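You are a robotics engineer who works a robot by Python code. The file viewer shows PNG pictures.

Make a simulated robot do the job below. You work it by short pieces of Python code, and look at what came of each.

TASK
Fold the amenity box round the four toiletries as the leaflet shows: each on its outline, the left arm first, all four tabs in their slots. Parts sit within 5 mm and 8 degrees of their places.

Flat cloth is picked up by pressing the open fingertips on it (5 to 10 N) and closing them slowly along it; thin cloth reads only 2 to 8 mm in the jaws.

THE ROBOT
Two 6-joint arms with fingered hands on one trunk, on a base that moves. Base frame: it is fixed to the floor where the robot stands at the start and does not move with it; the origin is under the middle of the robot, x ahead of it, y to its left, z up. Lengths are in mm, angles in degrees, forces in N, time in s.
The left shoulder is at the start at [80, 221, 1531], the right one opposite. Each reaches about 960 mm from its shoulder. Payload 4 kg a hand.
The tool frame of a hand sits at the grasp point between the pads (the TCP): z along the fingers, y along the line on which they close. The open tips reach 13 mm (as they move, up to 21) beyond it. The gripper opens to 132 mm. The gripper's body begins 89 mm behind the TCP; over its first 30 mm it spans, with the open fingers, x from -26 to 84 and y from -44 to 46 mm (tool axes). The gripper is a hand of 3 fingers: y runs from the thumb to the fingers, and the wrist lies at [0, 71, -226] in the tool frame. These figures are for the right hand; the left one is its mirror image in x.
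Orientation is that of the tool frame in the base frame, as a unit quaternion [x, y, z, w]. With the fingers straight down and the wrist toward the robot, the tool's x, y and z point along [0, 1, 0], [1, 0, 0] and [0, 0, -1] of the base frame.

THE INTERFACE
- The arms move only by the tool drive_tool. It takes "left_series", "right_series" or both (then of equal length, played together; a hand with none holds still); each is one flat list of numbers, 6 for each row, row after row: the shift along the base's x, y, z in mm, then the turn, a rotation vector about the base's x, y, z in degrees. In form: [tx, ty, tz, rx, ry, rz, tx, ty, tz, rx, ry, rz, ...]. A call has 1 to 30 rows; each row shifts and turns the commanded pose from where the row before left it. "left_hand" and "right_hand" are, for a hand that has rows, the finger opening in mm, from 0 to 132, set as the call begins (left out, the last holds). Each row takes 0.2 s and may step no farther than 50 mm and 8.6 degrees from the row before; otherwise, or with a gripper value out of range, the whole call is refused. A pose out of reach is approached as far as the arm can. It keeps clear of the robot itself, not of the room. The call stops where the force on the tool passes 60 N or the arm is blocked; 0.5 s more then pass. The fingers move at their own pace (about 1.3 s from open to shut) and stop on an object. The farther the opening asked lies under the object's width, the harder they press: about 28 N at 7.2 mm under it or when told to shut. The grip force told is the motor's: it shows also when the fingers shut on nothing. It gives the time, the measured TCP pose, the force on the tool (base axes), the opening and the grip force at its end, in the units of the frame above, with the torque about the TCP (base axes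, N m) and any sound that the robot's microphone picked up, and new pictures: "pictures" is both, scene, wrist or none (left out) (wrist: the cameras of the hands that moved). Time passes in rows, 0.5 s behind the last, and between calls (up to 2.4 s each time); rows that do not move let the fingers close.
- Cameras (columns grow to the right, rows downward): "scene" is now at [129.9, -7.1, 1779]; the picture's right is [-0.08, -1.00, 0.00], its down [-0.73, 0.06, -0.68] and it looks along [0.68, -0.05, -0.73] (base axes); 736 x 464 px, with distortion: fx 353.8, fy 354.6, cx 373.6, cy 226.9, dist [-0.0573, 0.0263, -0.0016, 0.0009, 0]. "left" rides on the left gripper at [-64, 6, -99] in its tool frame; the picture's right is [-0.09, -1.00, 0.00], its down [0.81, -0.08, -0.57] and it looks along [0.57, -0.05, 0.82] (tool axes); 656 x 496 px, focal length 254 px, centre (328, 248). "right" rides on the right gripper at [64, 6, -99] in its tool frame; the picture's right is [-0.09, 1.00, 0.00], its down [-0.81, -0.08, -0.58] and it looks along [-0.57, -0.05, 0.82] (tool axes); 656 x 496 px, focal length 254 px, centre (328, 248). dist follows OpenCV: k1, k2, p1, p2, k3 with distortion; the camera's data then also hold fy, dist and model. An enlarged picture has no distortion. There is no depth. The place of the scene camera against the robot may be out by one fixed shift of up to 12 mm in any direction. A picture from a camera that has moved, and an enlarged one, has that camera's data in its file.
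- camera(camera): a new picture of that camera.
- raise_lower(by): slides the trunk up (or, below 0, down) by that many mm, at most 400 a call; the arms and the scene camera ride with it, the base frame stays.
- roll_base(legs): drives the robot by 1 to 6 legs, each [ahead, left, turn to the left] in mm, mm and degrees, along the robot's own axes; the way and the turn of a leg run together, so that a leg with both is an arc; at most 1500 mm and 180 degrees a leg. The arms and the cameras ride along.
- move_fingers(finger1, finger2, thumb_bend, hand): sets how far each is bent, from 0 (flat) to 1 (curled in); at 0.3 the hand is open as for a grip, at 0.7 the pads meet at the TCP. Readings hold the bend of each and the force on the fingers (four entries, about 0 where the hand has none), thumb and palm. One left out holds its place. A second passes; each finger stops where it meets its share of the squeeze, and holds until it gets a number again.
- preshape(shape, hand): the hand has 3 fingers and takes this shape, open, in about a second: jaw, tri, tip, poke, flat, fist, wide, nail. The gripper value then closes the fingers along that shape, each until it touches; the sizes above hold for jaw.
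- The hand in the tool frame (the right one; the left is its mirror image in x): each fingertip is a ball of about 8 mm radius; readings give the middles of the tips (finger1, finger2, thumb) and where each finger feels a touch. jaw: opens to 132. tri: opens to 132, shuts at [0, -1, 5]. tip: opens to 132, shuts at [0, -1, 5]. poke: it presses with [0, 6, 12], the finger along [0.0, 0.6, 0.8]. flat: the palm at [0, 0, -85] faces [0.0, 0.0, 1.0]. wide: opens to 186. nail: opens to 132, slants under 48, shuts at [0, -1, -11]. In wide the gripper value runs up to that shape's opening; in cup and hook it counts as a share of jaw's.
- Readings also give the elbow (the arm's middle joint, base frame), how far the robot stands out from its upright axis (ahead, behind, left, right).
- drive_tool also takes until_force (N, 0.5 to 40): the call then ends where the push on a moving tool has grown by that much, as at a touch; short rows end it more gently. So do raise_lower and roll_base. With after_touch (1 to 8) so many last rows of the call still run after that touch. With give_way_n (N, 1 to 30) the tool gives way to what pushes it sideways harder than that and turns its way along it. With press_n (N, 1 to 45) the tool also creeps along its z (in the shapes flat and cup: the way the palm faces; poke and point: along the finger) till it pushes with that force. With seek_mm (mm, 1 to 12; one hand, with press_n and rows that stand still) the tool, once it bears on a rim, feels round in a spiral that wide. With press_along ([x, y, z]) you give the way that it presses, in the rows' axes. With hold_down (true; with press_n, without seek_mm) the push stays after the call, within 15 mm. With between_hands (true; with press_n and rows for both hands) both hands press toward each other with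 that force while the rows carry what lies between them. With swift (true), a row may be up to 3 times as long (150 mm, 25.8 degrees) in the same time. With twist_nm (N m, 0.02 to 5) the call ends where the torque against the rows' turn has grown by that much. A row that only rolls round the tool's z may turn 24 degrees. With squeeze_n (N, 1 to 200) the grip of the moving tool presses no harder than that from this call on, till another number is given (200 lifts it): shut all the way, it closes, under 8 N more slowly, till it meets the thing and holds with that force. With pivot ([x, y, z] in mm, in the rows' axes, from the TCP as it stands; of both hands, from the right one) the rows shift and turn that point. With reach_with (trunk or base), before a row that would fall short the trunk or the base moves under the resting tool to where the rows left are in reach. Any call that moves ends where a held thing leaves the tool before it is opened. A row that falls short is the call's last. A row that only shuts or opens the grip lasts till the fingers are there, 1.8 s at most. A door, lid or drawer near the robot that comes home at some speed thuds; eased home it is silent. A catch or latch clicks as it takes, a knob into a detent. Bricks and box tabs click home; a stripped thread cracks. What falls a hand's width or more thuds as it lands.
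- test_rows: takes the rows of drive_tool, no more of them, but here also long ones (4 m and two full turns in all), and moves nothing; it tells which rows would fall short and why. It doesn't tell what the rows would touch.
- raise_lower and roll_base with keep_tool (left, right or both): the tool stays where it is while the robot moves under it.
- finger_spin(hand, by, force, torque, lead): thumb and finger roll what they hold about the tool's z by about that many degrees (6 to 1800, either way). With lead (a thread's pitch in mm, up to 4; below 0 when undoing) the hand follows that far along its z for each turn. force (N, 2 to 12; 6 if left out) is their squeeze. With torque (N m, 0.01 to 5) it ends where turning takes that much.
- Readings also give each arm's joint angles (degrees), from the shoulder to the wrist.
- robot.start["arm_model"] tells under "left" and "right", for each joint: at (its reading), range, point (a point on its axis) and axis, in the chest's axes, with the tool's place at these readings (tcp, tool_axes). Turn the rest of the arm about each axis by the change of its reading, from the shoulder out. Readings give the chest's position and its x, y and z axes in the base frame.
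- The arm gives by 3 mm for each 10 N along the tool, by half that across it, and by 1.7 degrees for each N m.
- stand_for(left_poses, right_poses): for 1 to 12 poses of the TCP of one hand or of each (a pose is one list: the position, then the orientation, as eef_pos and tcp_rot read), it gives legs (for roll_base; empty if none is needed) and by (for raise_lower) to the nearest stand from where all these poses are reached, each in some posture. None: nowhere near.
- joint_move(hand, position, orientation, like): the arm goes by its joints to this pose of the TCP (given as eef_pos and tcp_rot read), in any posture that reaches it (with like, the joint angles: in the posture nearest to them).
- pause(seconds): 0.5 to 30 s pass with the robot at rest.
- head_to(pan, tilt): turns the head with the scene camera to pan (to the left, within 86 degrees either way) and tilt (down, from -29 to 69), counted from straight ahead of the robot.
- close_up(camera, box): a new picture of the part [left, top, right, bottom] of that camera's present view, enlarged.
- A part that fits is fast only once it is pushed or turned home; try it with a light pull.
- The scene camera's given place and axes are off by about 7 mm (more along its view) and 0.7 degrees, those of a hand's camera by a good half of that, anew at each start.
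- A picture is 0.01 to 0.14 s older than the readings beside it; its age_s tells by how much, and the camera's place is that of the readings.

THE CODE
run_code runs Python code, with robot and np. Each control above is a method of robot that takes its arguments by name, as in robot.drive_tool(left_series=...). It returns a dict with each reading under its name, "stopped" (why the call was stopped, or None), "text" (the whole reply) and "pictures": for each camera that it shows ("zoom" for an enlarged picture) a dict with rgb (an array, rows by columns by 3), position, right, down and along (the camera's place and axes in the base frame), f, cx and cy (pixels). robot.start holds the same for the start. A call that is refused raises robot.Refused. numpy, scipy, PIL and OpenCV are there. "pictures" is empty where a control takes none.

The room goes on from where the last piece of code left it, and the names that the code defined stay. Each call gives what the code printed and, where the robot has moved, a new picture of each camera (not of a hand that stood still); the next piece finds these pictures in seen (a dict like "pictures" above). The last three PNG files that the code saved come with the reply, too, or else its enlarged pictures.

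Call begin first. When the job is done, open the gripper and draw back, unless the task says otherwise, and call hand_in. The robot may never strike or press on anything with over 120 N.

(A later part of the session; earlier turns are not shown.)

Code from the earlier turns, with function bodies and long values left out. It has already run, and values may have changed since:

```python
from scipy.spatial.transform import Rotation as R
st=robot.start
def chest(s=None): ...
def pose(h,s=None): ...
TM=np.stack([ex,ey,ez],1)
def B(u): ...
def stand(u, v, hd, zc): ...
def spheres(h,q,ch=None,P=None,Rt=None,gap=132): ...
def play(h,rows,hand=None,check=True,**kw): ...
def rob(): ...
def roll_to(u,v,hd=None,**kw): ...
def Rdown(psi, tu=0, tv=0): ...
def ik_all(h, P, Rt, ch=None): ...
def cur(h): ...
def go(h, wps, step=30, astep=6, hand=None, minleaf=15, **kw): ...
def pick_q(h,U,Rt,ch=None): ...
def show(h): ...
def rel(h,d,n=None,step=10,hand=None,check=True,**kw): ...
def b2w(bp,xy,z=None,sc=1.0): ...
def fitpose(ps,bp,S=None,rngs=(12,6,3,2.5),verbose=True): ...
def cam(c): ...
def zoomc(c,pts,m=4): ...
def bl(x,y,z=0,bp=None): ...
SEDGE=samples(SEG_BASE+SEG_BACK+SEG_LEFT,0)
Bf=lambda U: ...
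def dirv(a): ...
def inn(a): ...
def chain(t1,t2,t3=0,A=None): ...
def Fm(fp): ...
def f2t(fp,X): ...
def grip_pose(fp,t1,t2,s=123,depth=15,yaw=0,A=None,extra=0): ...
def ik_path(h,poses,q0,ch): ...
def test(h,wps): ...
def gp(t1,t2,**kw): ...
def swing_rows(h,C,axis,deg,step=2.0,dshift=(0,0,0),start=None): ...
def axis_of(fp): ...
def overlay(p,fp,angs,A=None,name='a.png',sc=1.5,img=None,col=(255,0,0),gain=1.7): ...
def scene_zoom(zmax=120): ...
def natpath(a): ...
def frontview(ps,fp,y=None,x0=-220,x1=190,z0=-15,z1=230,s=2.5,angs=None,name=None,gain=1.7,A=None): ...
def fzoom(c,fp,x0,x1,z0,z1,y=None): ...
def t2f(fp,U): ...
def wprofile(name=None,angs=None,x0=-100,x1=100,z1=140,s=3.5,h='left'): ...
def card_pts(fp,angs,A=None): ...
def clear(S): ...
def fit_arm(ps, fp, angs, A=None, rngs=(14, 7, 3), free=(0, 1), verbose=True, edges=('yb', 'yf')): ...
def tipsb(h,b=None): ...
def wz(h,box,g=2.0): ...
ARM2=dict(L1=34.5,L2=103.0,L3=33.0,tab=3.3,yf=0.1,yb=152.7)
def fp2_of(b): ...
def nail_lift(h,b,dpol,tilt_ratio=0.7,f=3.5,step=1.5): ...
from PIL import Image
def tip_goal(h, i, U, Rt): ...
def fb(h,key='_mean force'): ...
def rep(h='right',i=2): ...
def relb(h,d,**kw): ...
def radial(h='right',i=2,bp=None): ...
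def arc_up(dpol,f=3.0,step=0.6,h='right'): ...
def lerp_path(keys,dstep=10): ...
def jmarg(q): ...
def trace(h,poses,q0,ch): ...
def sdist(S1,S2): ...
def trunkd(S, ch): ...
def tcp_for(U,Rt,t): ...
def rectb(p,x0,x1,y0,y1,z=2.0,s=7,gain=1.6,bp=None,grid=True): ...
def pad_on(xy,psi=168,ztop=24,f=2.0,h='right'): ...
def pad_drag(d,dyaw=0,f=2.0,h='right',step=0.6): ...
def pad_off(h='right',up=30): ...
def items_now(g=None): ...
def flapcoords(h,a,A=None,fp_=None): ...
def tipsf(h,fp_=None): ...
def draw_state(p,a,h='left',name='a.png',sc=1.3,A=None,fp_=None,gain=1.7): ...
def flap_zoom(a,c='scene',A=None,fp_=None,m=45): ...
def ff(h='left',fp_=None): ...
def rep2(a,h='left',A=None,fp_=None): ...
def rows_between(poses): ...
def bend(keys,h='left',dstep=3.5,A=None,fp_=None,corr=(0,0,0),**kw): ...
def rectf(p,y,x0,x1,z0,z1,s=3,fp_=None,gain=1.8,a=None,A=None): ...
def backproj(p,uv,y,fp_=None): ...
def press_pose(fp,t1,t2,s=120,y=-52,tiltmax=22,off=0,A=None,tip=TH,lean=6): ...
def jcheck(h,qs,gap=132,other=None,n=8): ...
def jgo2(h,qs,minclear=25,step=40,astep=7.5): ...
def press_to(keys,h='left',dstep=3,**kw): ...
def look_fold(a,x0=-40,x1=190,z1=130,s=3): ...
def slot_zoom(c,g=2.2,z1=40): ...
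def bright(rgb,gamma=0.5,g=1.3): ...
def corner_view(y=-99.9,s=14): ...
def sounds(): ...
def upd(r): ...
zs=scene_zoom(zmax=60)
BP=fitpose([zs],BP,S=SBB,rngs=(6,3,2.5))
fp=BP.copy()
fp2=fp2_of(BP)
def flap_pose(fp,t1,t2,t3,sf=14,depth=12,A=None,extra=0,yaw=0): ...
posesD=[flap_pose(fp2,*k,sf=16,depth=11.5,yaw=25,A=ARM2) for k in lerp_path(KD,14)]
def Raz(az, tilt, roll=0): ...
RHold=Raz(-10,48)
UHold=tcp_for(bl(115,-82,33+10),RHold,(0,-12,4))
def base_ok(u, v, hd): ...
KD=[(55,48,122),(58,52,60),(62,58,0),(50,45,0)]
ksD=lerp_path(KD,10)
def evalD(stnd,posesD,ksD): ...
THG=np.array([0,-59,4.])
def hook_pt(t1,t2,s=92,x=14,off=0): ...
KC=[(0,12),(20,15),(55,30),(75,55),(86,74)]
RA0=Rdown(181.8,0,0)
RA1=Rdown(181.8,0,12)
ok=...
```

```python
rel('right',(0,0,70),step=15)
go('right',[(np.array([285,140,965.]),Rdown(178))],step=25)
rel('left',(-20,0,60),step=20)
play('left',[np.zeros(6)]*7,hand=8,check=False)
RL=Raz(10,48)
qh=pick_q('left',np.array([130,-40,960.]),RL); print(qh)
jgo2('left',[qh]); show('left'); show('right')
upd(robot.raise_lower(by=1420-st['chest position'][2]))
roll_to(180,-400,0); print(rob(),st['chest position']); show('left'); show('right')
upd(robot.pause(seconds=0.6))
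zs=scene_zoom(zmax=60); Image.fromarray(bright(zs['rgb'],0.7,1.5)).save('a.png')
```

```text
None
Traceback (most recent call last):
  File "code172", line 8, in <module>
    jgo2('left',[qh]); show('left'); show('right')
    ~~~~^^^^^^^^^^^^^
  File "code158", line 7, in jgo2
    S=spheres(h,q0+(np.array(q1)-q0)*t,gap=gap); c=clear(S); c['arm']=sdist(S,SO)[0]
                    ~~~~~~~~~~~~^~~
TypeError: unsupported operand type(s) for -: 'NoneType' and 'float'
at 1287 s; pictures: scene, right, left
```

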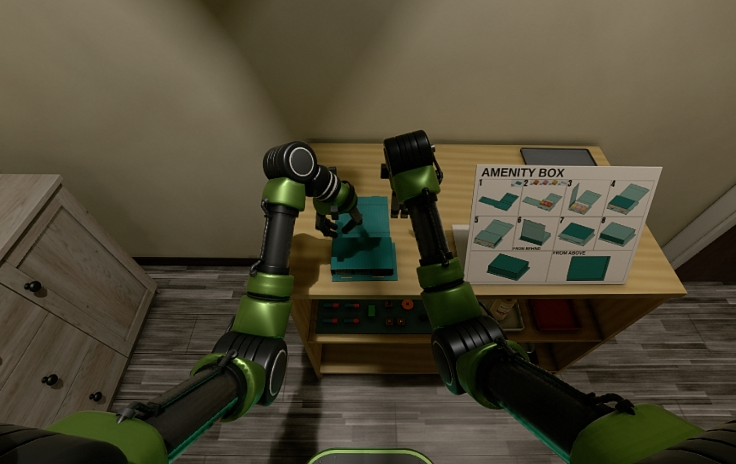

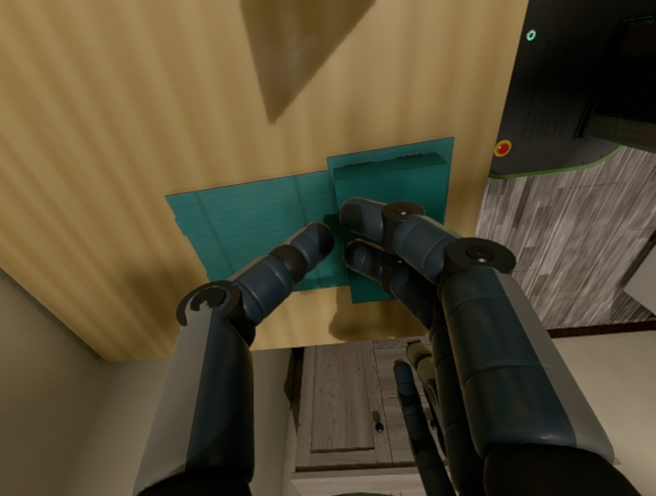

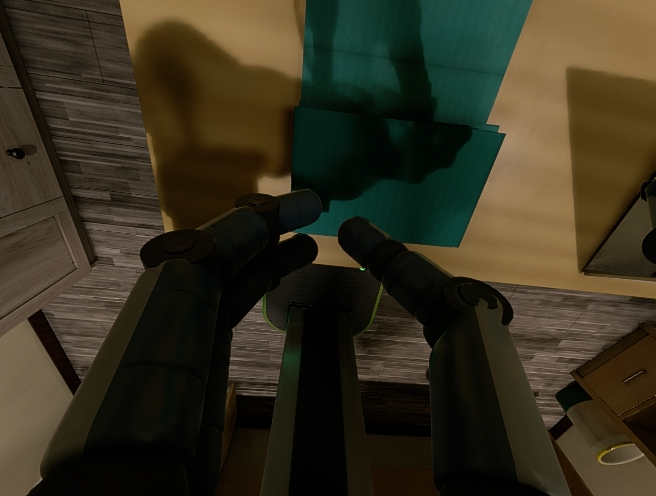

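```python
upd(robot.raise_lower(by=1420-st['chest position'][2]))
RL=Raz(10,55)
qh=pick_q('left',np.array([140,-30,940.]),RL); print(qh)
jcheck('left',[qh],gap=8,n=6)
jgo2('left',[qh]); show('left'); show('right')
roll_to(180,-400,0); print(rob(),st['chest position']); show('left'); show('right')
upd(robot.pause(seconds=0.6))
zs=scene_zoom(zmax=60); Image.fromarray(bright(zs['rgb'],0.7,1.5)).save('a.png')
```

```text
[-23.31 -12.43   0.   122.38  -3.47 -95.38  12.72]
0.17 [139.  81. 989.] {'leaf': 259, 'wall': 439, 'table': 172, 'card': 141} arm 63 tr 299
0.33 [134.  70. 968.] {'leaf': 262, 'wall': 476, 'table': 146, 'card': 114} arm 62 tr 272
0.5 [132.  55. 956.] {'leaf': 257, 'wall': 512, 'table': 126, 'card': 95} arm 53 tr 250
0.67 [134.  33. 948.] {'leaf': 262, 'wall': 535, 'table': 113, 'card': 89} arm 72 tr 237
0.83 [137.   5. 944.] {'leaf': 280, 'wall': 564, 'table': 105, 'card': 96} arm 99 tr 234
1.0 [140. -30. 940.] {'leaf': 309, 'wall': 600, 'table': 109, 'card': 116} arm 106 tr 233
clear {'leaf': 257, 'wall': 411, 'table': 105, 'card': 89, 'arm': 59}
left U [141.16 -26.13 937.5 ] z [0.141, 0.809, -0.571] y [0.106, 0.561, 0.821] F [-0.5   0.01 -0.3 ] gap 7.3 grip 0.1 stop None q [-24.0, -12.0, 0.0, 122.0, -4.0, -95.0, 13.0]
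right U [ 287.03  143.27 1031.7 ] z [0.002, 0.001, -1.0] y [-0.035, -0.999, -0.001] F [ 0.66 -0.13  0.  ] gap 3.2 grip 0.1 stop None q [-18.0, 30.0, 0.0, 91.0, -12.0, -83.0, -164.0]
roll None [ 177.9 -390.6   -0.1]
(np.float64(177.87527654819093), np.float64(-390.5997388541173), np.float64(-0.10000000000000142)) [188.7, -146.2, 1419.7]
left U [ 97.97  97.13 936.7 ] z [0.137, 0.808, -0.573] y [0.104, 0.563, 0.82] F [-0.46  0.23 -0.2 ] gap 7.3 grip 0.1 stop None q [-24.0, -12.0, 0.0, 122.0, -4.0, -95.0, 13.0]
right U [ 242.88  266.27 1032.4 ] z [0.002, 0.001, -1.0] y [-0.033, -0.999, -0.001] F [0.58 0.43 0.2 ] gap 3.2 grip 0.0 stop None q [-18.0, 30.0, 0.0, 91.0, -12.0, -83.0, -164.0]
at 1295 s; pictures: scene, right, left, a.png
```

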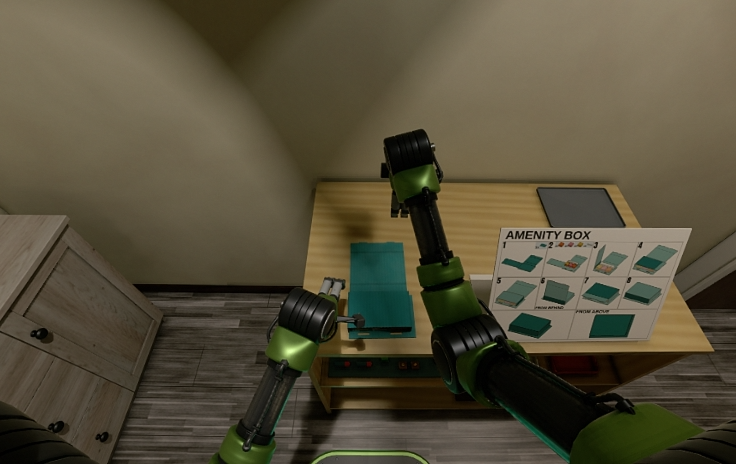

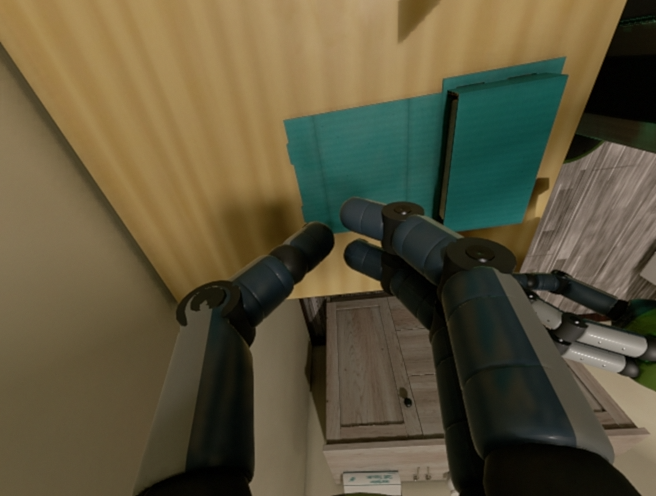

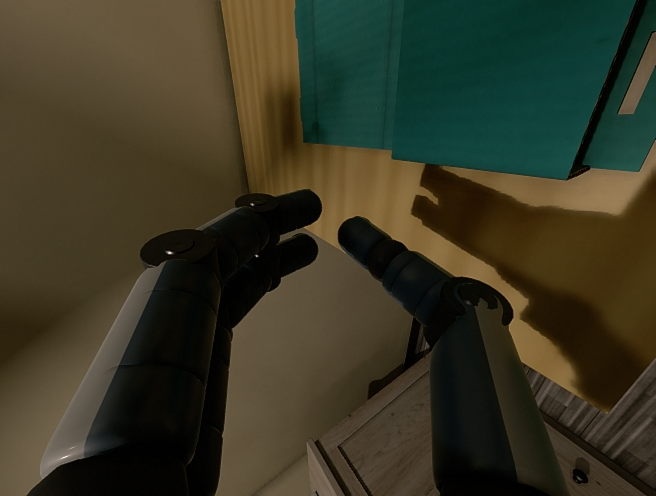

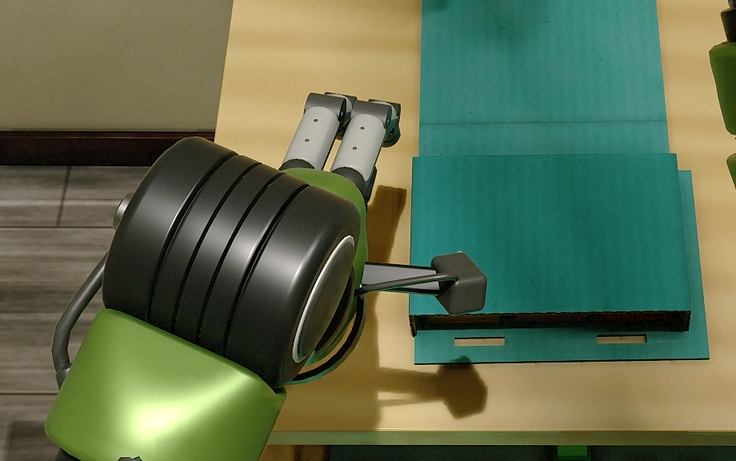

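```python
print(SEDGE.shape, SEDGE[:3])
SV=SEDGE[((SEDGE[:,1]>28)&(SEDGE[:,0]>-2))|((SEDGE[:,1]<-101)&(SEDGE[:,0]>-2))|(SEDGE[:,0]>163)]; print(len(SV))
def meas_blank(S=None,extra=[]):
    global BP,fp,fp2
    z=zoomc('scene',b2w(BP,[(-15,-125,0),(180,-125,0),(180,185,0),(-15,185,0)]))
    BP=fitpose([z]+extra,BP,S=SV if S is None else S,rngs=(10,5,3,2.5)); fp=BP.copy(); fp2=fp2_of(BP); return z
z=meas_blank()
CARD=card_pts(fp,(90,90,90))
RL=Raz(10,48)
Uh=tcp_for(bl(60,-62,33+11),RL,(0,-12,4))
go('left',[(Uh+np.array([0,0,45]),RL),(Uh+np.array([0,0,8]),RL)],step=12,minleaf=15)
rel('left',(0,0,-16),step=1.2,until_force=2.0,check=False)
play('left',[np.zeros(6)]*10,press_n=9,press_along=[0,0,-1],hold_down=True,check=False); upd(robot.pause(seconds=0.5)); rep('left',2)
upd(robot.preshape(shape='nail',hand='right'))
play('right',[np.zeros(6)]*8,hand=44,check=False,squeeze_n=200); print(st['right_fingertips'],st['right_bend'])
upd(robot.move_fingers(finger1=0.0,finger2=0.0,hand='right'))
for i in range(6):
    upd(robot.pause(seconds=1.5))
    if max(st['right_bend'][:2])<0.02: break
print(st['right_fingertips'],st['right_bend'])
```

```text
(270, 5) [[   3.31 -115.65    0.     -1.      0.  ]
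 [   7.31 -115.65    0.     -1.      0.  ]
 [  11.31 -115.65    0.     -1.      0.  ]]
153
blank [121.81, 139.87, 1.98] n 148 med 0.34
STOP stopped in row 12 (left hand): the force on the tool changed by as much as was asked; the commanded pose now lies on the row's line, as far along as the tool got
tip [59.2, -63.8, 41.7] F [-1.38, 0.24, 11.14] ff [0.0, 0.1, 0.0, 0.0, 11.3, 0.1] touch [None, None, [0.0, -18.9, 9.7]] tiptool [0.4, -13.2, 4.5]
[[12.3, 30.6, -10.4], [-12.1, 29.8, -11.3], [-0.8, -31.0, -12.0]] [0.61, 0.61, 0.48]
[[12.0, 102.4, -13.1], [-11.8, 102.7, -13.0], [-0.8, -31.0, -12.0]] [0.01, 0.0, 0.48]
at 1312 s; pictures: scene, right, left, 1668_zoom.png
```

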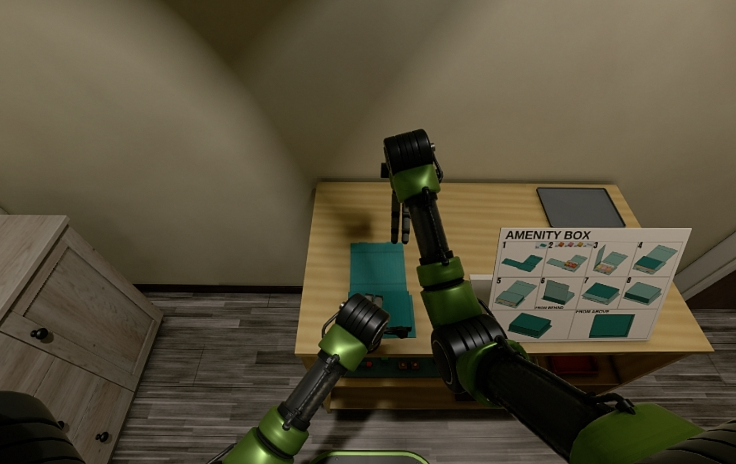

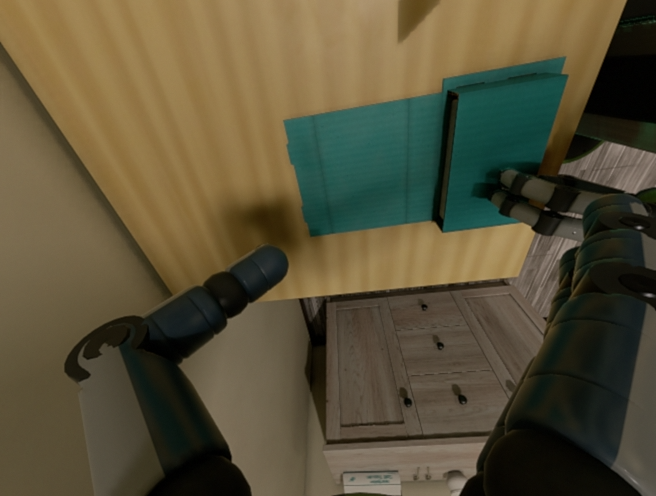

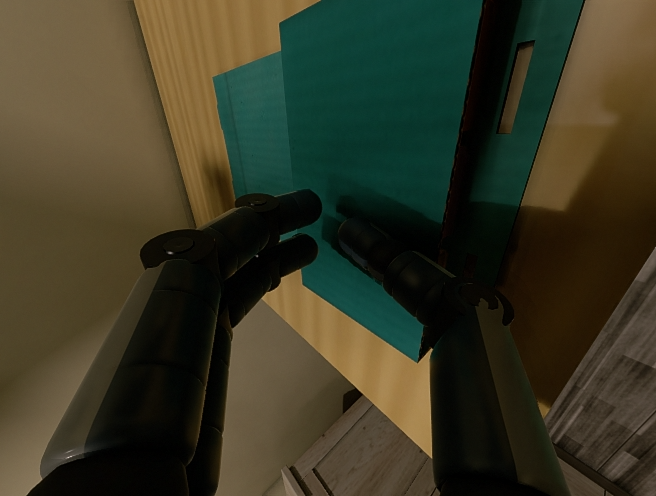

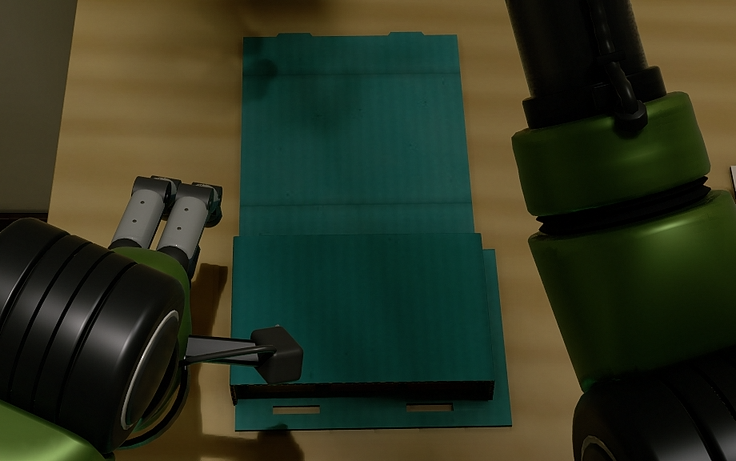

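```python
upd(robot.pause(seconds=2.5)); print(st['right_fingertips'])
Rt=Rdown(182,0,-1)
go('right',[(tip_goal('right',2,bl(90,184,70),Rt),Rt),(tip_goal('right',2,bl(90,184,17),Rt),Rt)],step=15)
rel('right',(0,0,-11),step=1.0,until_force=2.0,check=False)
play('right',[np.zeros(6)]*6,press_n=3,check=False); upd(robot.pause(seconds=0.5)); rep(); print(tipsb('right'))
y0=tipsb('right')[2][1]
relb('right',(0,-(y0-176),0),step=2,press_n=3,check=False); upd(robot.pause(seconds=0.5)); rep()
for k in range(10):
    relb('right',(0,-1.5,0),step=0.75,press_n=3,check=False); upd(robot.pause(seconds=0.5)); rep()
    if fb('right')[1]>3.8: break
print(tipsb('right'))
```

```text
[[12.0, 102.4, -13.1], [-11.8, 102.7, -13.0], [-0.8, -31.0, -12.0]]
STOP stopped in row 9 (right hand): the force on the tool changed by as much as was asked; the commanded pose now lies on the row's line, as far along as the tool got
tip [90.1, 183.6, 11.1] F [-0.63, -0.05, 2.62] ff [0.0, 0.0, 0.0, 0.0, 2.6, 0.0] touch [None, None, [-2.0, -30.3, -2.2]] tiptool [-0.8, -31.0, -12.0]
[[103.13  50.29  14.46]
 [ 78.53  50.15  15.03]
 [ 90.08 183.62  11.07]]
tip [90.6, 176.7, 10.1] F [0.02, 0.71, 3.12] ff [0.0, 0.0, 0.1, 0.1, 2.8, 0.0] touch [None, None, [-1.7, -31.1, -1.7]] tiptool [-0.8, -31.0, -12.0]
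tip [90.1, 175.3, 10.5] F [0.35, 1.6, 2.98] ff [0.1, 0.1, 0.1, 0.0, 3.5, 0.0] touch [None, None, [-1.3, -30.5, -1.8]] tiptool [-0.8, -31.0, -12.0]
tip [90.6, 175.7, 10.4] F [0.56, 1.84, 3.36] ff [0.0, 0.0, 0.1, 0.0, 3.7, 0.0] touch [None, None, [-1.5, -30.8, -2.3]] tiptool [0.0, -32.0, -12.3]
tip [90.5, 174.9, 10.2] F [-0.03, 1.71, 3.04] ff [0.0, 0.1, 0.0, 0.1, 3.6, 0.0] touch [None, None, [0.6, -31.4, -2.9]] tiptool [0.0, -32.0, -12.3]
tip [90.6, 172.1, 11.4] F [0.49, 1.99, 2.99] ff [0.0, 0.0, 0.1, 0.0, 3.6, 0.0] touch [None, None, [0.7, -30.7, -3.7]] tiptool [0.0, -32.0, -12.3]
tip [90.7, 171.4, 11.4] F [0.45, 2.32, 3.99] ff [0.0, 0.0, 0.0, 0.1, 4.9, 0.0] touch [None, None, [-0.6, -32.3, -2.8]] tiptool [0.0, -32.0, -12.3]
tip [91.6, 171.0, 11.1] F [-0.39, 3.61, 3.58] ff [0.0, 0.1, 0.1, 0.0, 5.8, 0.0] touch [None, None, [-1.8, -35.0, -2.4]] tiptool [0.4, -32.9, -11.9]
tip [91.6, 171.0, 11.5] F [-0.96, 4.7, 4.1] ff [0.0, 0.1, 0.0, 0.0, 7.0, 0.1] touch [None, None, [-1.9, -35.2, -2.1]] tiptool [0.1, -33.9, -11.2]
[[104.03  34.76  15.1 ]
 [ 79.43  34.57  15.67]
 [ 91.63 170.98  11.47]]
at 1333 s; pictures: scene, right
```

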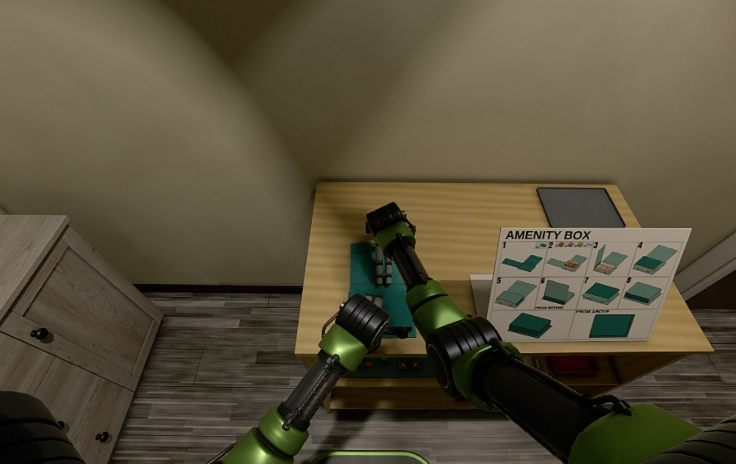

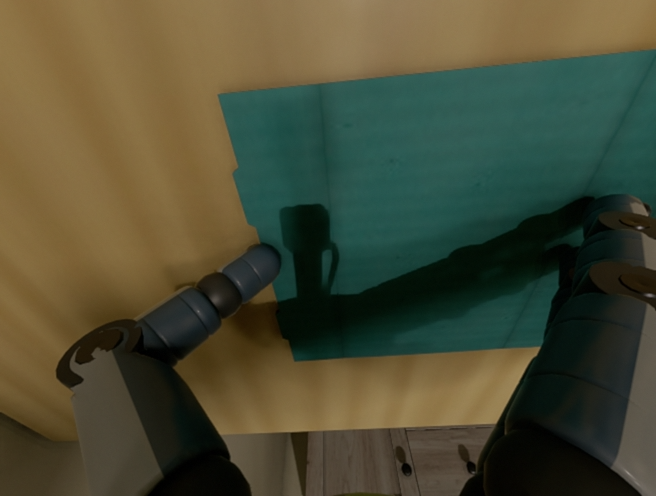

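```python
M=TM@Fm(BP)
def rock(deg,pivtool,f=None,step=0.4,h='right',shift=(0,0,0),**kw):
    n=int(np.ceil(abs(deg)/step)); piv=(pose(h)[1]@np.array(pivtool,float)).tolist()
    row=np.r_[M@np.array(shift,float)/n,M@np.array([deg/n,0,0])]
    if f: kw.update(press_n=f,press_along=[0,0,-1])
    play(h,[row]*n,check=False,pivot=piv,**kw); upd(robot.pause(seconds=0.5))
    t=tipsb(h); print('thumb',np.round(t[2],1),'fingers',np.round(t[:2].mean(0),1),'F',np.round(fb(h),1),'ff',st[h+'_finger forces'],'thumb tool',st[h+'_fingertips'][2])
rock(2.0,(0,-34,-1))
def fpiv():
    Rt=pose('right')[1]; c=np.array(st['right_fingertips'][:2]).mean(0)
    return c+Rt.T@np.array([0,0,-9.5])
for k in range(3):
    rock(2.0,fpiv(),f=6)
    if st['right_finger forces'][4]<1.0: break
```

```text
thumb [ 90.8 172.4  11. ] fingers [91.6 32.9 10.1] F [0.7 4.2 3.1] ff [0.4, 0.1, 0.0, 0.0, 5.9, 0.0] thumb tool [-0.5, -35.5, -11.3]
thumb [ 90.9 170.8  12. ] fingers [91.4 30.5  9.4] F [-0.2  3.9  4.6] ff [2.7, 0.4, 0.0, 0.0, 4.7, 0.0] thumb tool [-0.5, -35.5, -11.3]
thumb [ 90.2 171.1  14.8] fingers [90.8 30.3  9.5] F [1.2 5.2 7.2] ff [6.2, 1.1, 0.1, 0.0, 4.2, 0.0] thumb tool [-0.5, -35.5, -11.3]
thumb [ 91.7 169.9  19.1] fingers [91.  29.7  9. ] F [0.4 1.7 8.5] ff [3.6, 5.2, 0.0, 0.0, 5.9, 0.0] thumb tool [0.5, -36.3, -10.6]
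at 1341 s; pictures: scene, right
```

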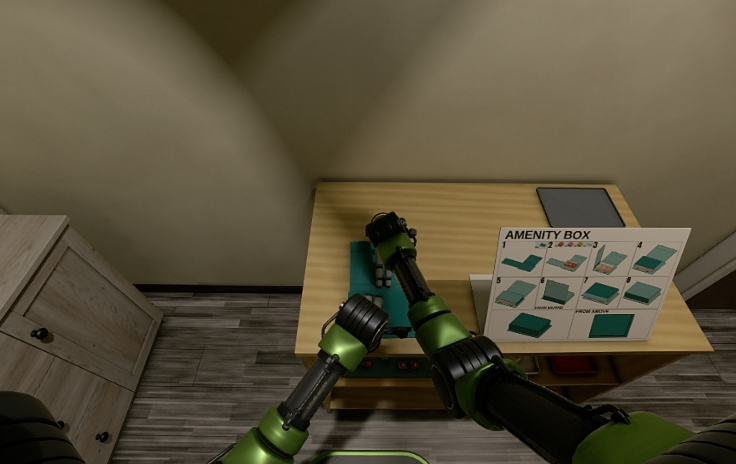

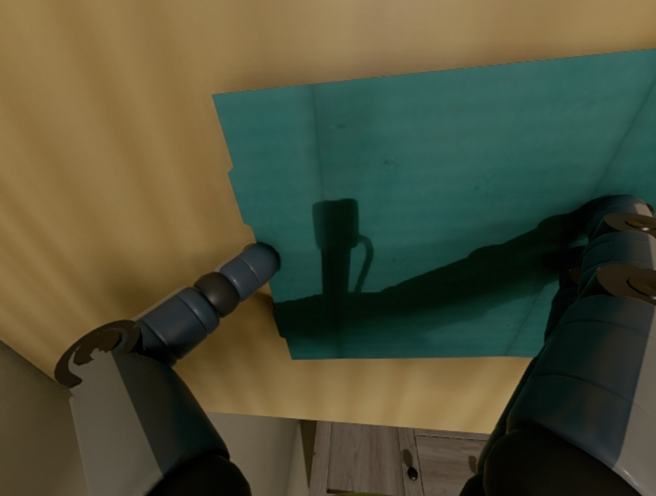

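```python
def thumbf(): return st['right_finger forces'][4]
play('right',[np.zeros(6)]*5,press_n=2,press_along=[0,0,-1],check=False)
for k in range(4):
    rock(0.3,fpiv(),f=2,step=0.1,shift=(0,1.0,0))
    if thumbf()<4.0: break
for k in range(3):
    rock(1.6,fpiv(),f=4)
    if thumbf()<1.0: break
    if thumbf()>4.6: rock(0.3,fpiv(),f=2,step=0.1,shift=(0,1.0,0))
Image.fromarray(bright(cam('left')['rgb'],0.7,1.5)).save('a.png')
```

```text
thumb [ 92.  169.   22.9] fingers [91.3 31.   9. ] F [-0.3  2.4  2.6] ff [2.3, 1.9, 0.0, 0.0, 4.5, 0.1] thumb tool [0.2, -35.2, -10.4]
thumb [ 90.9 169.6  23.7] fingers [90.5 30.9 11. ] F [-0.2  1.9  2.2] ff [2.7, 0.0, 0.1, 0.1, 3.0, 0.1] thumb tool [-0.2, -34.6, -11.3]
thumb [ 91.5 170.3  26.7] fingers [91.  31.4  9.6] F [-0.6  2.3  4.2] ff [4.5, 0.0, 0.0, 0.1, 2.2, 0.0] thumb tool [-0.2, -34.6, -11.3]
thumb [ 90.4 168.2  29.2] fingers [90.7 30.8  8.8] F [0.4 4.  5.2] ff [3.0, 3.0, 0.0, 0.1, 2.2, 0.0] thumb tool [-0.2, -34.6, -11.3]
STOP stopped in row 4 (right hand): the held thing left the tool; the commanded pose is now the measured one
thumb [ 90.6 163.4  35.3] fingers [91.  29.1 11.6] F [ 0.1 -0.3  0.9] ff [0.7, 0.0, 0.1, 0.0, 0.0, 0.1] thumb tool [-0.2, -31.1, -11.9]
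at 1351 s; pictures: scene, right, a.png
```

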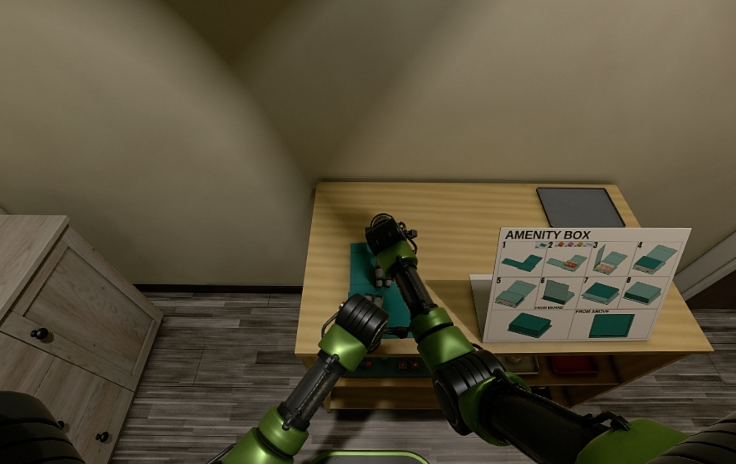

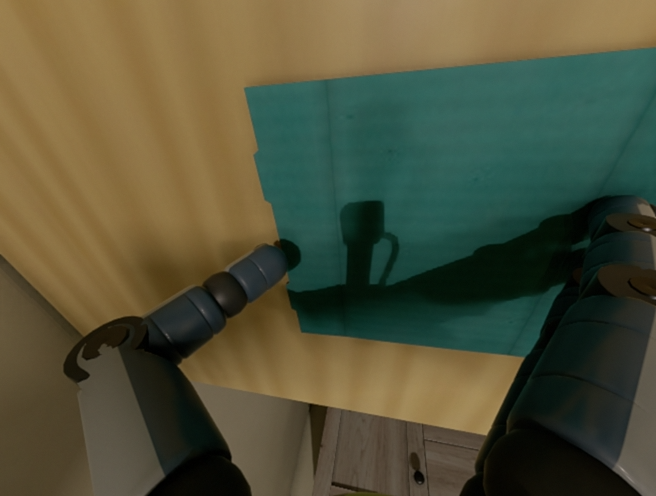

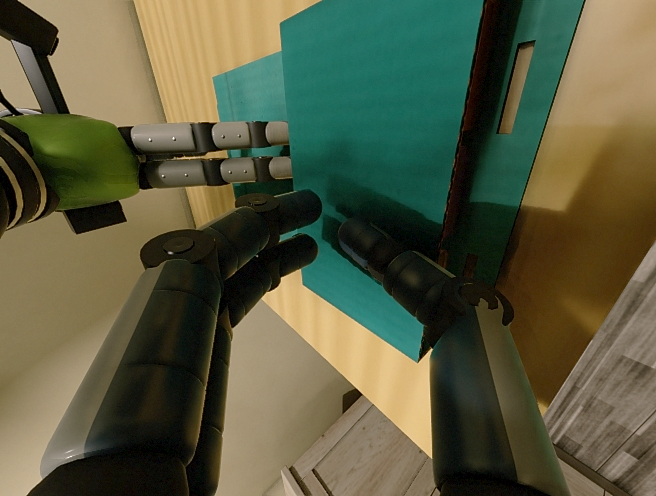

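```python
rel('right',(0,0,8),step=2,check=False)
Rt=Rdown(182,0,-0.5)
go('right',[(tip_goal('right',2,bl(90,181,24),Rt),Rt),(tip_goal('right',2,bl(90,181,16),Rt),Rt)],step=6,astep=2.5)
rel('right',(0,0,-10),step=1.0,until_force=2.0,check=False)
play('right',[np.zeros(6)]*6,press_n=3,check=False); upd(robot.pause(seconds=0.5)); rep(); print(tipsb('right'))
for k in range(14):
    relb('right',(0,-1.5,0),step=0.75,press_n=3,check=False); upd(robot.pause(seconds=0.5)); rep()
    if fb('right')[1]>3.8: break
t=tipsb('right'); need=np.degrees((t[:2,2].mean()-10.5)/137); print('need',need)
rock(max(0.4,need),(0,-34,-1))
for k in range(4):
    rock(1.4,fpiv(),f=6)
    if tipsb('right')[2][2]>16.5 or thumbf()<1: break
```

```text
STOP stopped in row 8 (right hand): the force on the tool changed by as much as was asked; the commanded pose now lies on the row's line, as far along as the tool got
tip [90.5, 182.6, 10.7] F [0.67, 0.31, 3.37] ff [0.0, 0.0, 0.0, 0.0, 3.2, 0.0] touch [None, None, [1.3, -31.0, -2.1]] tiptool [-0.2, -31.1, -11.9]
[[102.8   47.57  12.8 ]
 [ 78.3   49.69  12.17]
 [ 90.5  182.57  10.71]]
tip [90.5, 180.2, 10.0] F [-0.25, 1.24, 3.29] ff [0.0, 0.1, 0.1, 0.0, 2.9, 0.1] touch [None, None, [1.5, -31.3, -2.2]] tiptool [-0.2, -31.1, -11.9]
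tip [89.9, 178.4, 10.3] F [0.68, 0.46, 2.53] ff [0.0, 0.1, 0.1, 0.0, 2.9, 0.1] touch [None, None, [0.8, -31.0, -1.9]] tiptool [-0.2, -31.1, -11.9]
tip [89.4, 175.8, 11.2] F [-0.15, 1.09, 3.01] ff [0.1, 0.0, 0.0, 0.0, 3.4, 0.0] touch [None, None, [1.3, -30.6, -2.0]] tiptool [-0.2, -31.1, -11.9]
tip [89.8, 176.2, 10.7] F [0.95, 1.83, 3.43] ff [0.1, 0.1, 0.1, 0.0, 3.9, 0.0] touch [None, None, [1.6, -30.8, -1.4]] tiptool [0.3, -31.7, -12.5]
tip [90.5, 173.8, 11.0] F [0.44, 1.27, 3.03] ff [0.0, 0.1, 0.0, 0.0, 3.8, 0.0] touch [None, None, [0.6, -30.6, -1.8]] tiptool [0.3, -31.7, -12.5]
tip [89.8, 173.7, 10.7] F [0.35, 2.14, 3.09] ff [0.1, 0.0, 0.0, 0.0, 3.8, 0.0] touch [None, None, [0.9, -31.0, -2.7]] tiptool [0.3, -31.7, -12.5]
tip [90.8, 172.8, 10.9] F [0.18, 2.59, 3.43] ff [0.0, 0.0, 0.0, 0.0, 4.0, 0.1] touch [None, None, [-1.0, -31.7, -4.8]] tiptool [0.1, -33.1, -11.8]
tip [89.6, 171.8, 10.2] F [0.37, 2.38, 3.49] ff [0.0, 0.0, 0.1, 0.0, 4.7, 0.1] touch [None, None, [-1.0, -31.2, -3.4]] tiptool [0.2, -33.5, -11.0]
tip [90.7, 170.9, 11.1] F [1.09, 3.38, 3.39] ff [0.0, 0.0, 0.1, 0.0, 5.9, 0.0] touch [None, None, [-1.0, -33.1, -3.2]] tiptool [0.2, -33.5, -11.0]
tip [90.5, 170.3, 9.4] F [1.07, 4.55, 3.54] ff [0.0, 0.0, 0.0, 0.1, 6.8, 0.1] touch [None, None, [-1.7, -35.4, -2.3]] tiptool [0.6, -33.9, -10.2]
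need 0.9200190576542435
thumb [ 90.  170.3  10.1] fingers [89.5 33.2 11.1] F [0.3 3.7 2.4] ff [0.0, 0.0, 0.0, 0.0, 5.7, 0.0] thumb tool [0.1, -34.2, -10.7]
thumb [ 90.9 170.5   9.7] fingers [90.6 32.2  8.6] F [0.9 3.5 5.9] ff [4.0, 0.5, 0.1, 0.1, 5.4, 0.0] thumb tool [0.0, -35.0, -10.5]
thumb [ 88.7 169.6  11.6] fingers [88.2 29.2  9.9] F [1.5 2.9 4.8] ff [0.4, 4.1, 0.0, 0.1, 4.9, 0.1] thumb tool [0.0, -35.0, -10.5]
thumb [ 91.2 168.7  13.2] fingers [90.9 29.7  7.9] F [-0.2  1.5  8.3] ff [4.5, 3.5, 0.1, 0.0, 4.7, 0.0] thumb tool [0.0, -35.0, -10.5]
thumb [ 90.  169.4  16.9] fingers [89.5 29.5  8.2] F [-0.7  1.3  8.2] ff [4.6, 3.6, 0.0, 0.1, 5.1, 0.0] thumb tool [0.1, -36.1, -11.0]
at 1380 s; pictures: scene, right
```

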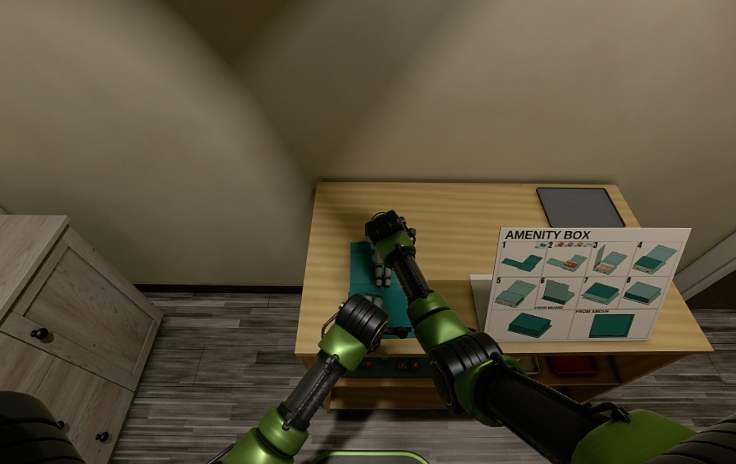

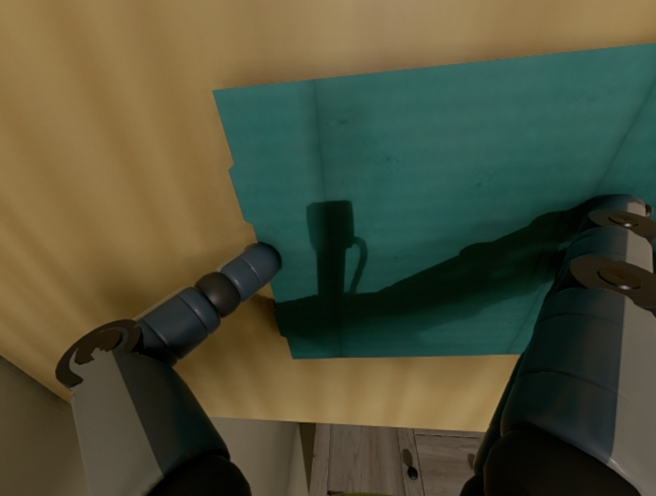

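```python
play('right',[np.zeros(6)]*4,press_n=7.5,press_along=[0,0,-1],hold_down=True,check=False)
rel('left',(0,0,5),step=1.2,check=False); rel('left',(0,0,25),step=8)
upd(robot.pause(seconds=0.5)); print('thumb',thumbf(),st['right_finger forces'],fb('right'))
Rl=Raz(68,70); U0,_=cur('left')
wl=[(np.array([90,70,905.]),Raz(25,55)),(np.array([55,180,915.]),Raz(55,66)),(tcp_for(bl(-32,160,32),Rl,THG),Rl)]
dense=[]
from scipy.spatial.transform import Slerp
def densify(h,wl,n=5):
    out=[]; U,Rt=cur(h)
    for U1,R1 in wl:
        sl=Slerp([0,1],R.from_matrix([Rt,R1]))
        out+=[(U+(U1-U)*t,sl(t).as_matrix()) for t in np.linspace(0,1,n+1)[1:]]; U,Rt=U1,R1
    return out
def pathcheck(h,wl,gap,n=4):
    o='left' if h=='right' else 'right'; SO=spheres(o,np.array(st[o+'_joint angles']),gap=st[o+'_finger_gap'])
    d=densify(h,wl,n); qs,ok=trace(h,d,st[h+'_joint angles'],chest())
    for (U,_),q in zip(d,qs):
        S=spheres(h,q,gap=gap); print(np.round(U),np.round(q),'m',round(jmarg(q)),clear(S),'arm',round(sdist(S,SO)[0]),'tr',round(trunkd(S,chest())))
    print(ok,test(h,wl))
pathcheck('left',wl,8)
```

```text
thumb 4.7 [4.9, 3.9, 0.0, 0.0, 4.7, 0.0] [-0.69  0.91  8.58]
[159.  79. 900.] [-32.  -8.   0. 114.  -3. -97.  18.] m 18 {'leaf': 236, 'wall': 487, 'table': 61, 'card': 29} arm 33 tr 228
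[136.  76. 902.] [-27. -12.   0. 117.  -2. -94.  10.] m 21 {'leaf': 266, 'wall': 491, 'table': 61, 'card': 29} arm 63 tr 231
[113.  73. 903.] [-22. -15.   0. 119.   0. -91.   1.] m 24 {'leaf': 296, 'wall': 495, 'table': 62, 'card': 36} arm 86 tr 233
[ 90.  70. 905.] [-16. -17.   0. 121.   2. -89.  -9.] m 26 {'leaf': 326, 'wall': 499, 'table': 62, 'card': 51} arm 112 tr 233
[ 81.  98. 908.] [ -8. -14.   0. 117.   8. -87. -24.] m 28 {'leaf': 343, 'wall': 472, 'table': 63, 'card': 60} arm 114 tr 229
[ 72. 125. 910.] [ -2.  -9.   0. 112.  13. -87. -37.] m 28 {'leaf': 361, 'wall': 445, 'table': 64, 'card': 70} arm 109 tr 228
[ 64. 152. 912.] [  3.  -4.   0. 106.  18. -87. -49.] m 28 {'leaf': 372, 'wall': 417, 'table': 65, 'card': 79} arm 109 tr 239
[ 55. 180. 915.] [  7.   3.   0.  98.  23. -88. -60.] m 27 {'leaf': 383, 'wall': 389, 'table': 65, 'card': 92} arm 113 tr 262
[ 66. 211. 914.] [  6.   8.   0.  90.  24. -86. -63.] m 29 {'leaf': 373, 'wall': 357, 'table': 63, 'card': 94} arm 100 tr 284
[ 77. 242. 912.] [  5.  14.   0.  81.  26. -84. -66.] m 31 {'leaf': 364, 'wall': 325, 'table': 61, 'card': 106} arm 82 tr 309
[ 88. 274. 911.] [  4.  21.   0.  71.  27. -82. -70.] m 33 {'leaf': 358, 'wall': 293, 'table': 59, 'card': 117} arm 68 tr 338
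[100. 305. 909.] [  3.  28.   0.  58.  29. -78. -75.] m 37 {'leaf': 355, 'wall': 261, 'table': 57, 'card': 124} arm 63 tr 370
True (7, 'every row is in reach')
at 1385 s; pictures: scene, left
```

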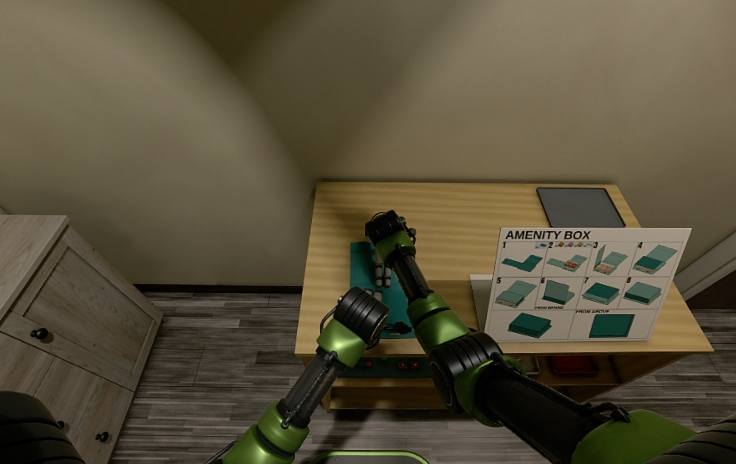

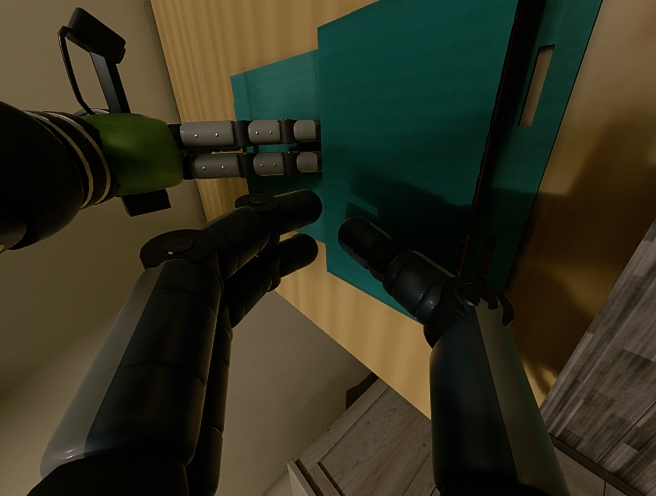

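```python
Rl=Raz(68,77)
wl[2]=(tcp_for(bl(-32,160,34),Rl,THG),Rl)
go('left',wl,step=22,astep=5,minleaf=10)
play('left',[np.zeros(6)]*7,hand=104,check=False); print(st['left_fingertips']); print(tipsb('left'))
print('right thumb',thumbf(),st['right_finger forces'],fb('right'))
go('left',[(tip_goal('left',2,bl(-22,160,17),Rl),Rl)],step=6,minleaf=-100)
rel('left',(0,0,-12),step=0.8,until_force=1.5,check=False); upd(robot.pause(seconds=0.5)); rep('left',2)
rel('left',(0,0,1.5),step=0.8,check=False); upd(robot.pause(seconds=0.5)); rep('left',2)
print('right thumb',thumbf(),st['right_finger forces'],fb('right'))
Image.fromarray(bright(cam('left')['rgb'],0.7,1.5)).resize((984,744)).save('a.png')
zs=zoomc('scene',b2w(BP,[(-70,100,0),(110,100,0),(110,200,60),(-70,200,60)])); Image.fromarray(bright(zs['rgb'],0.7,1.5)).save('b.png')
```

```text
[[-12.1, 60.1, 5.0], [12.0, 60.3, 5.1], [-0.1, -61.5, 4.1]]
[[ -0.88 162.45 154.55]
 [ -9.1  185.11 154.65]
 [-30.89 163.78  36.11]]
right thumb 3.0 [4.0, 4.3, 0.0, 0.1, 3.0, 0.0] [ 0.36 -1.77  8.  ]
STOP stopped in row 12 (left hand): the force on the tool changed by as much as was asked; the commanded pose now lies on the row's line, as far along as the tool got
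tip [-22.8, 158.0, 7.8] F [-0.26, 0.15, 1.7] ff [0.0, 0.0, 0.0, 0.1, 2.0, 0.0] touch [None, None, [-0.7, -68.8, 6.1]] tiptool [-0.1, -61.5, 4.1]
tip [-22.2, 158.2, 7.1] F [0.2, -0.49, 0.94] ff [0.1, 0.0, 0.1, 0.1, 0.9, 0.0] touch [None, None, [-0.4, -70.7, 5.8]] tiptool [0.1, -62.6, 3.9]
right thumb 3.0 [3.9, 4.3, 0.0, 0.1, 3.0, 0.1] [ 0.16 -1.09  7.83]
at 1398 s; pictures: scene, left, a.png, b.png
```

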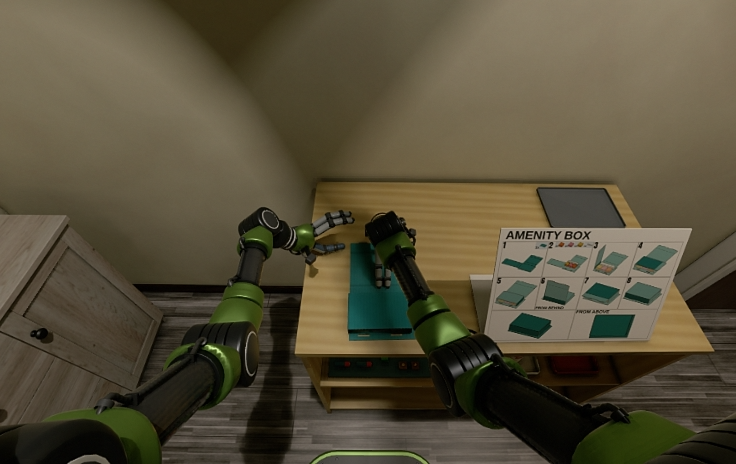

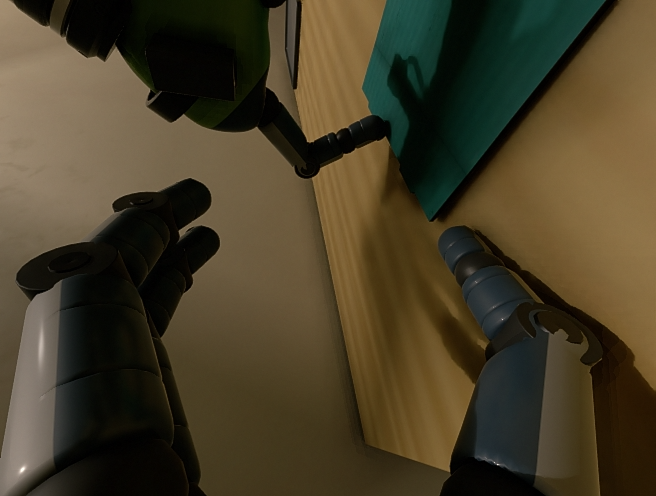

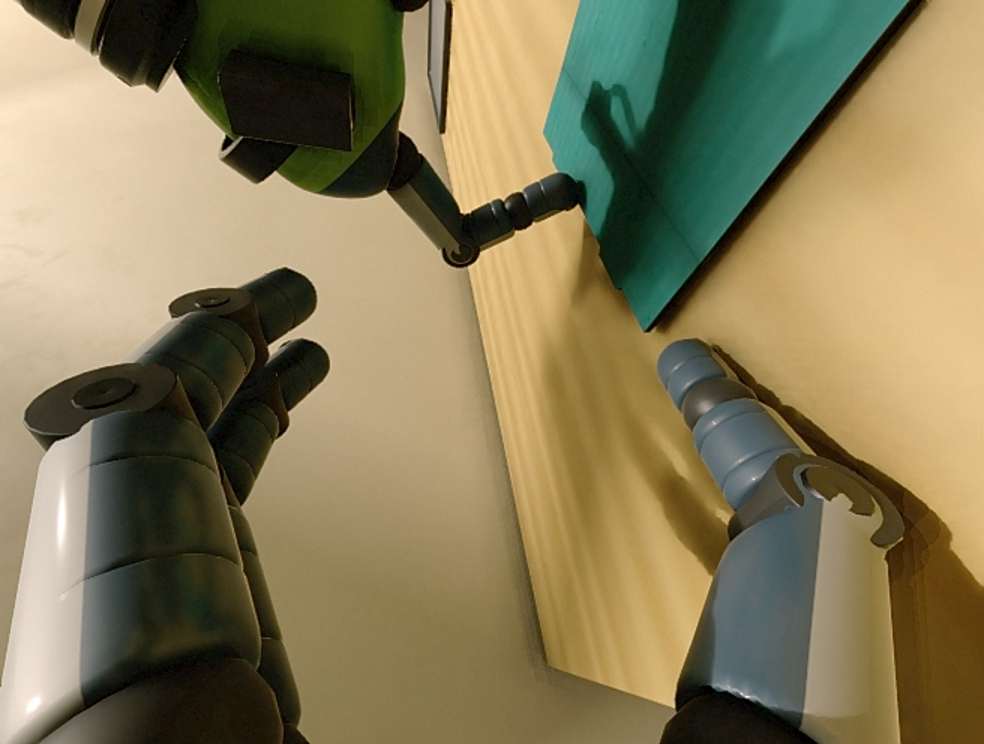

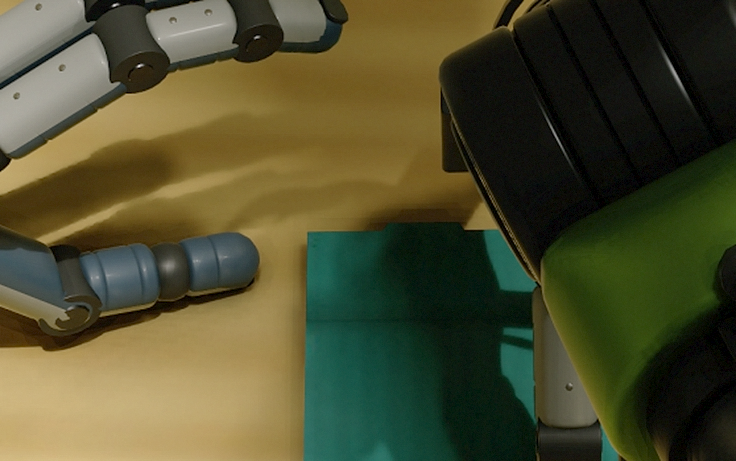

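```python
relb('left',(10,1,0.8),step=3,check=False); upd(robot.pause(seconds=0.4)); rep('left',2)
ok=True
rock(0.4,fpiv(),f=9,step=0.1,shift=(0,-1.0,0))
for k in range(8):
    if thumbf()<1.0: ok=False; break
    if tipsb('right')[2][2]>29.0: break
    dy=-np.clip((4.6-thumbf())*0.7+0.2,-0.4,1.0) if fb('right')[1]<3.5 else 0
    rock(1.2,fpiv(),f=9,step=0.3,shift=(0,dy,0),hold_down=True)
if ok and thumbf()>1.0:
    relb('left',(22,0,0),step=2.0,until_force=3.0,check=False); upd(robot.pause(seconds=0.5)); rep('left',2)
    print('right thumb',thumbf(),st['right_finger forces'])
Image.fromarray(bright(cam('left')['rgb'],0.7,1.5)).resize((984,744)).save('a.png')
```

```text
Traceback (most recent call last):
  File "code181", line 2, in <module>
    relb('left',(10,1,0.8),step=3,check=False); upd(robot.pause(seconds=0.4)); rep('left',2)
                                                    ~~~~~~~~~~~^^^^^^^^^^^^^
Refused: 0.4 is not a number from 0.5 to 30
at 1399 s; pictures: scene, left
```

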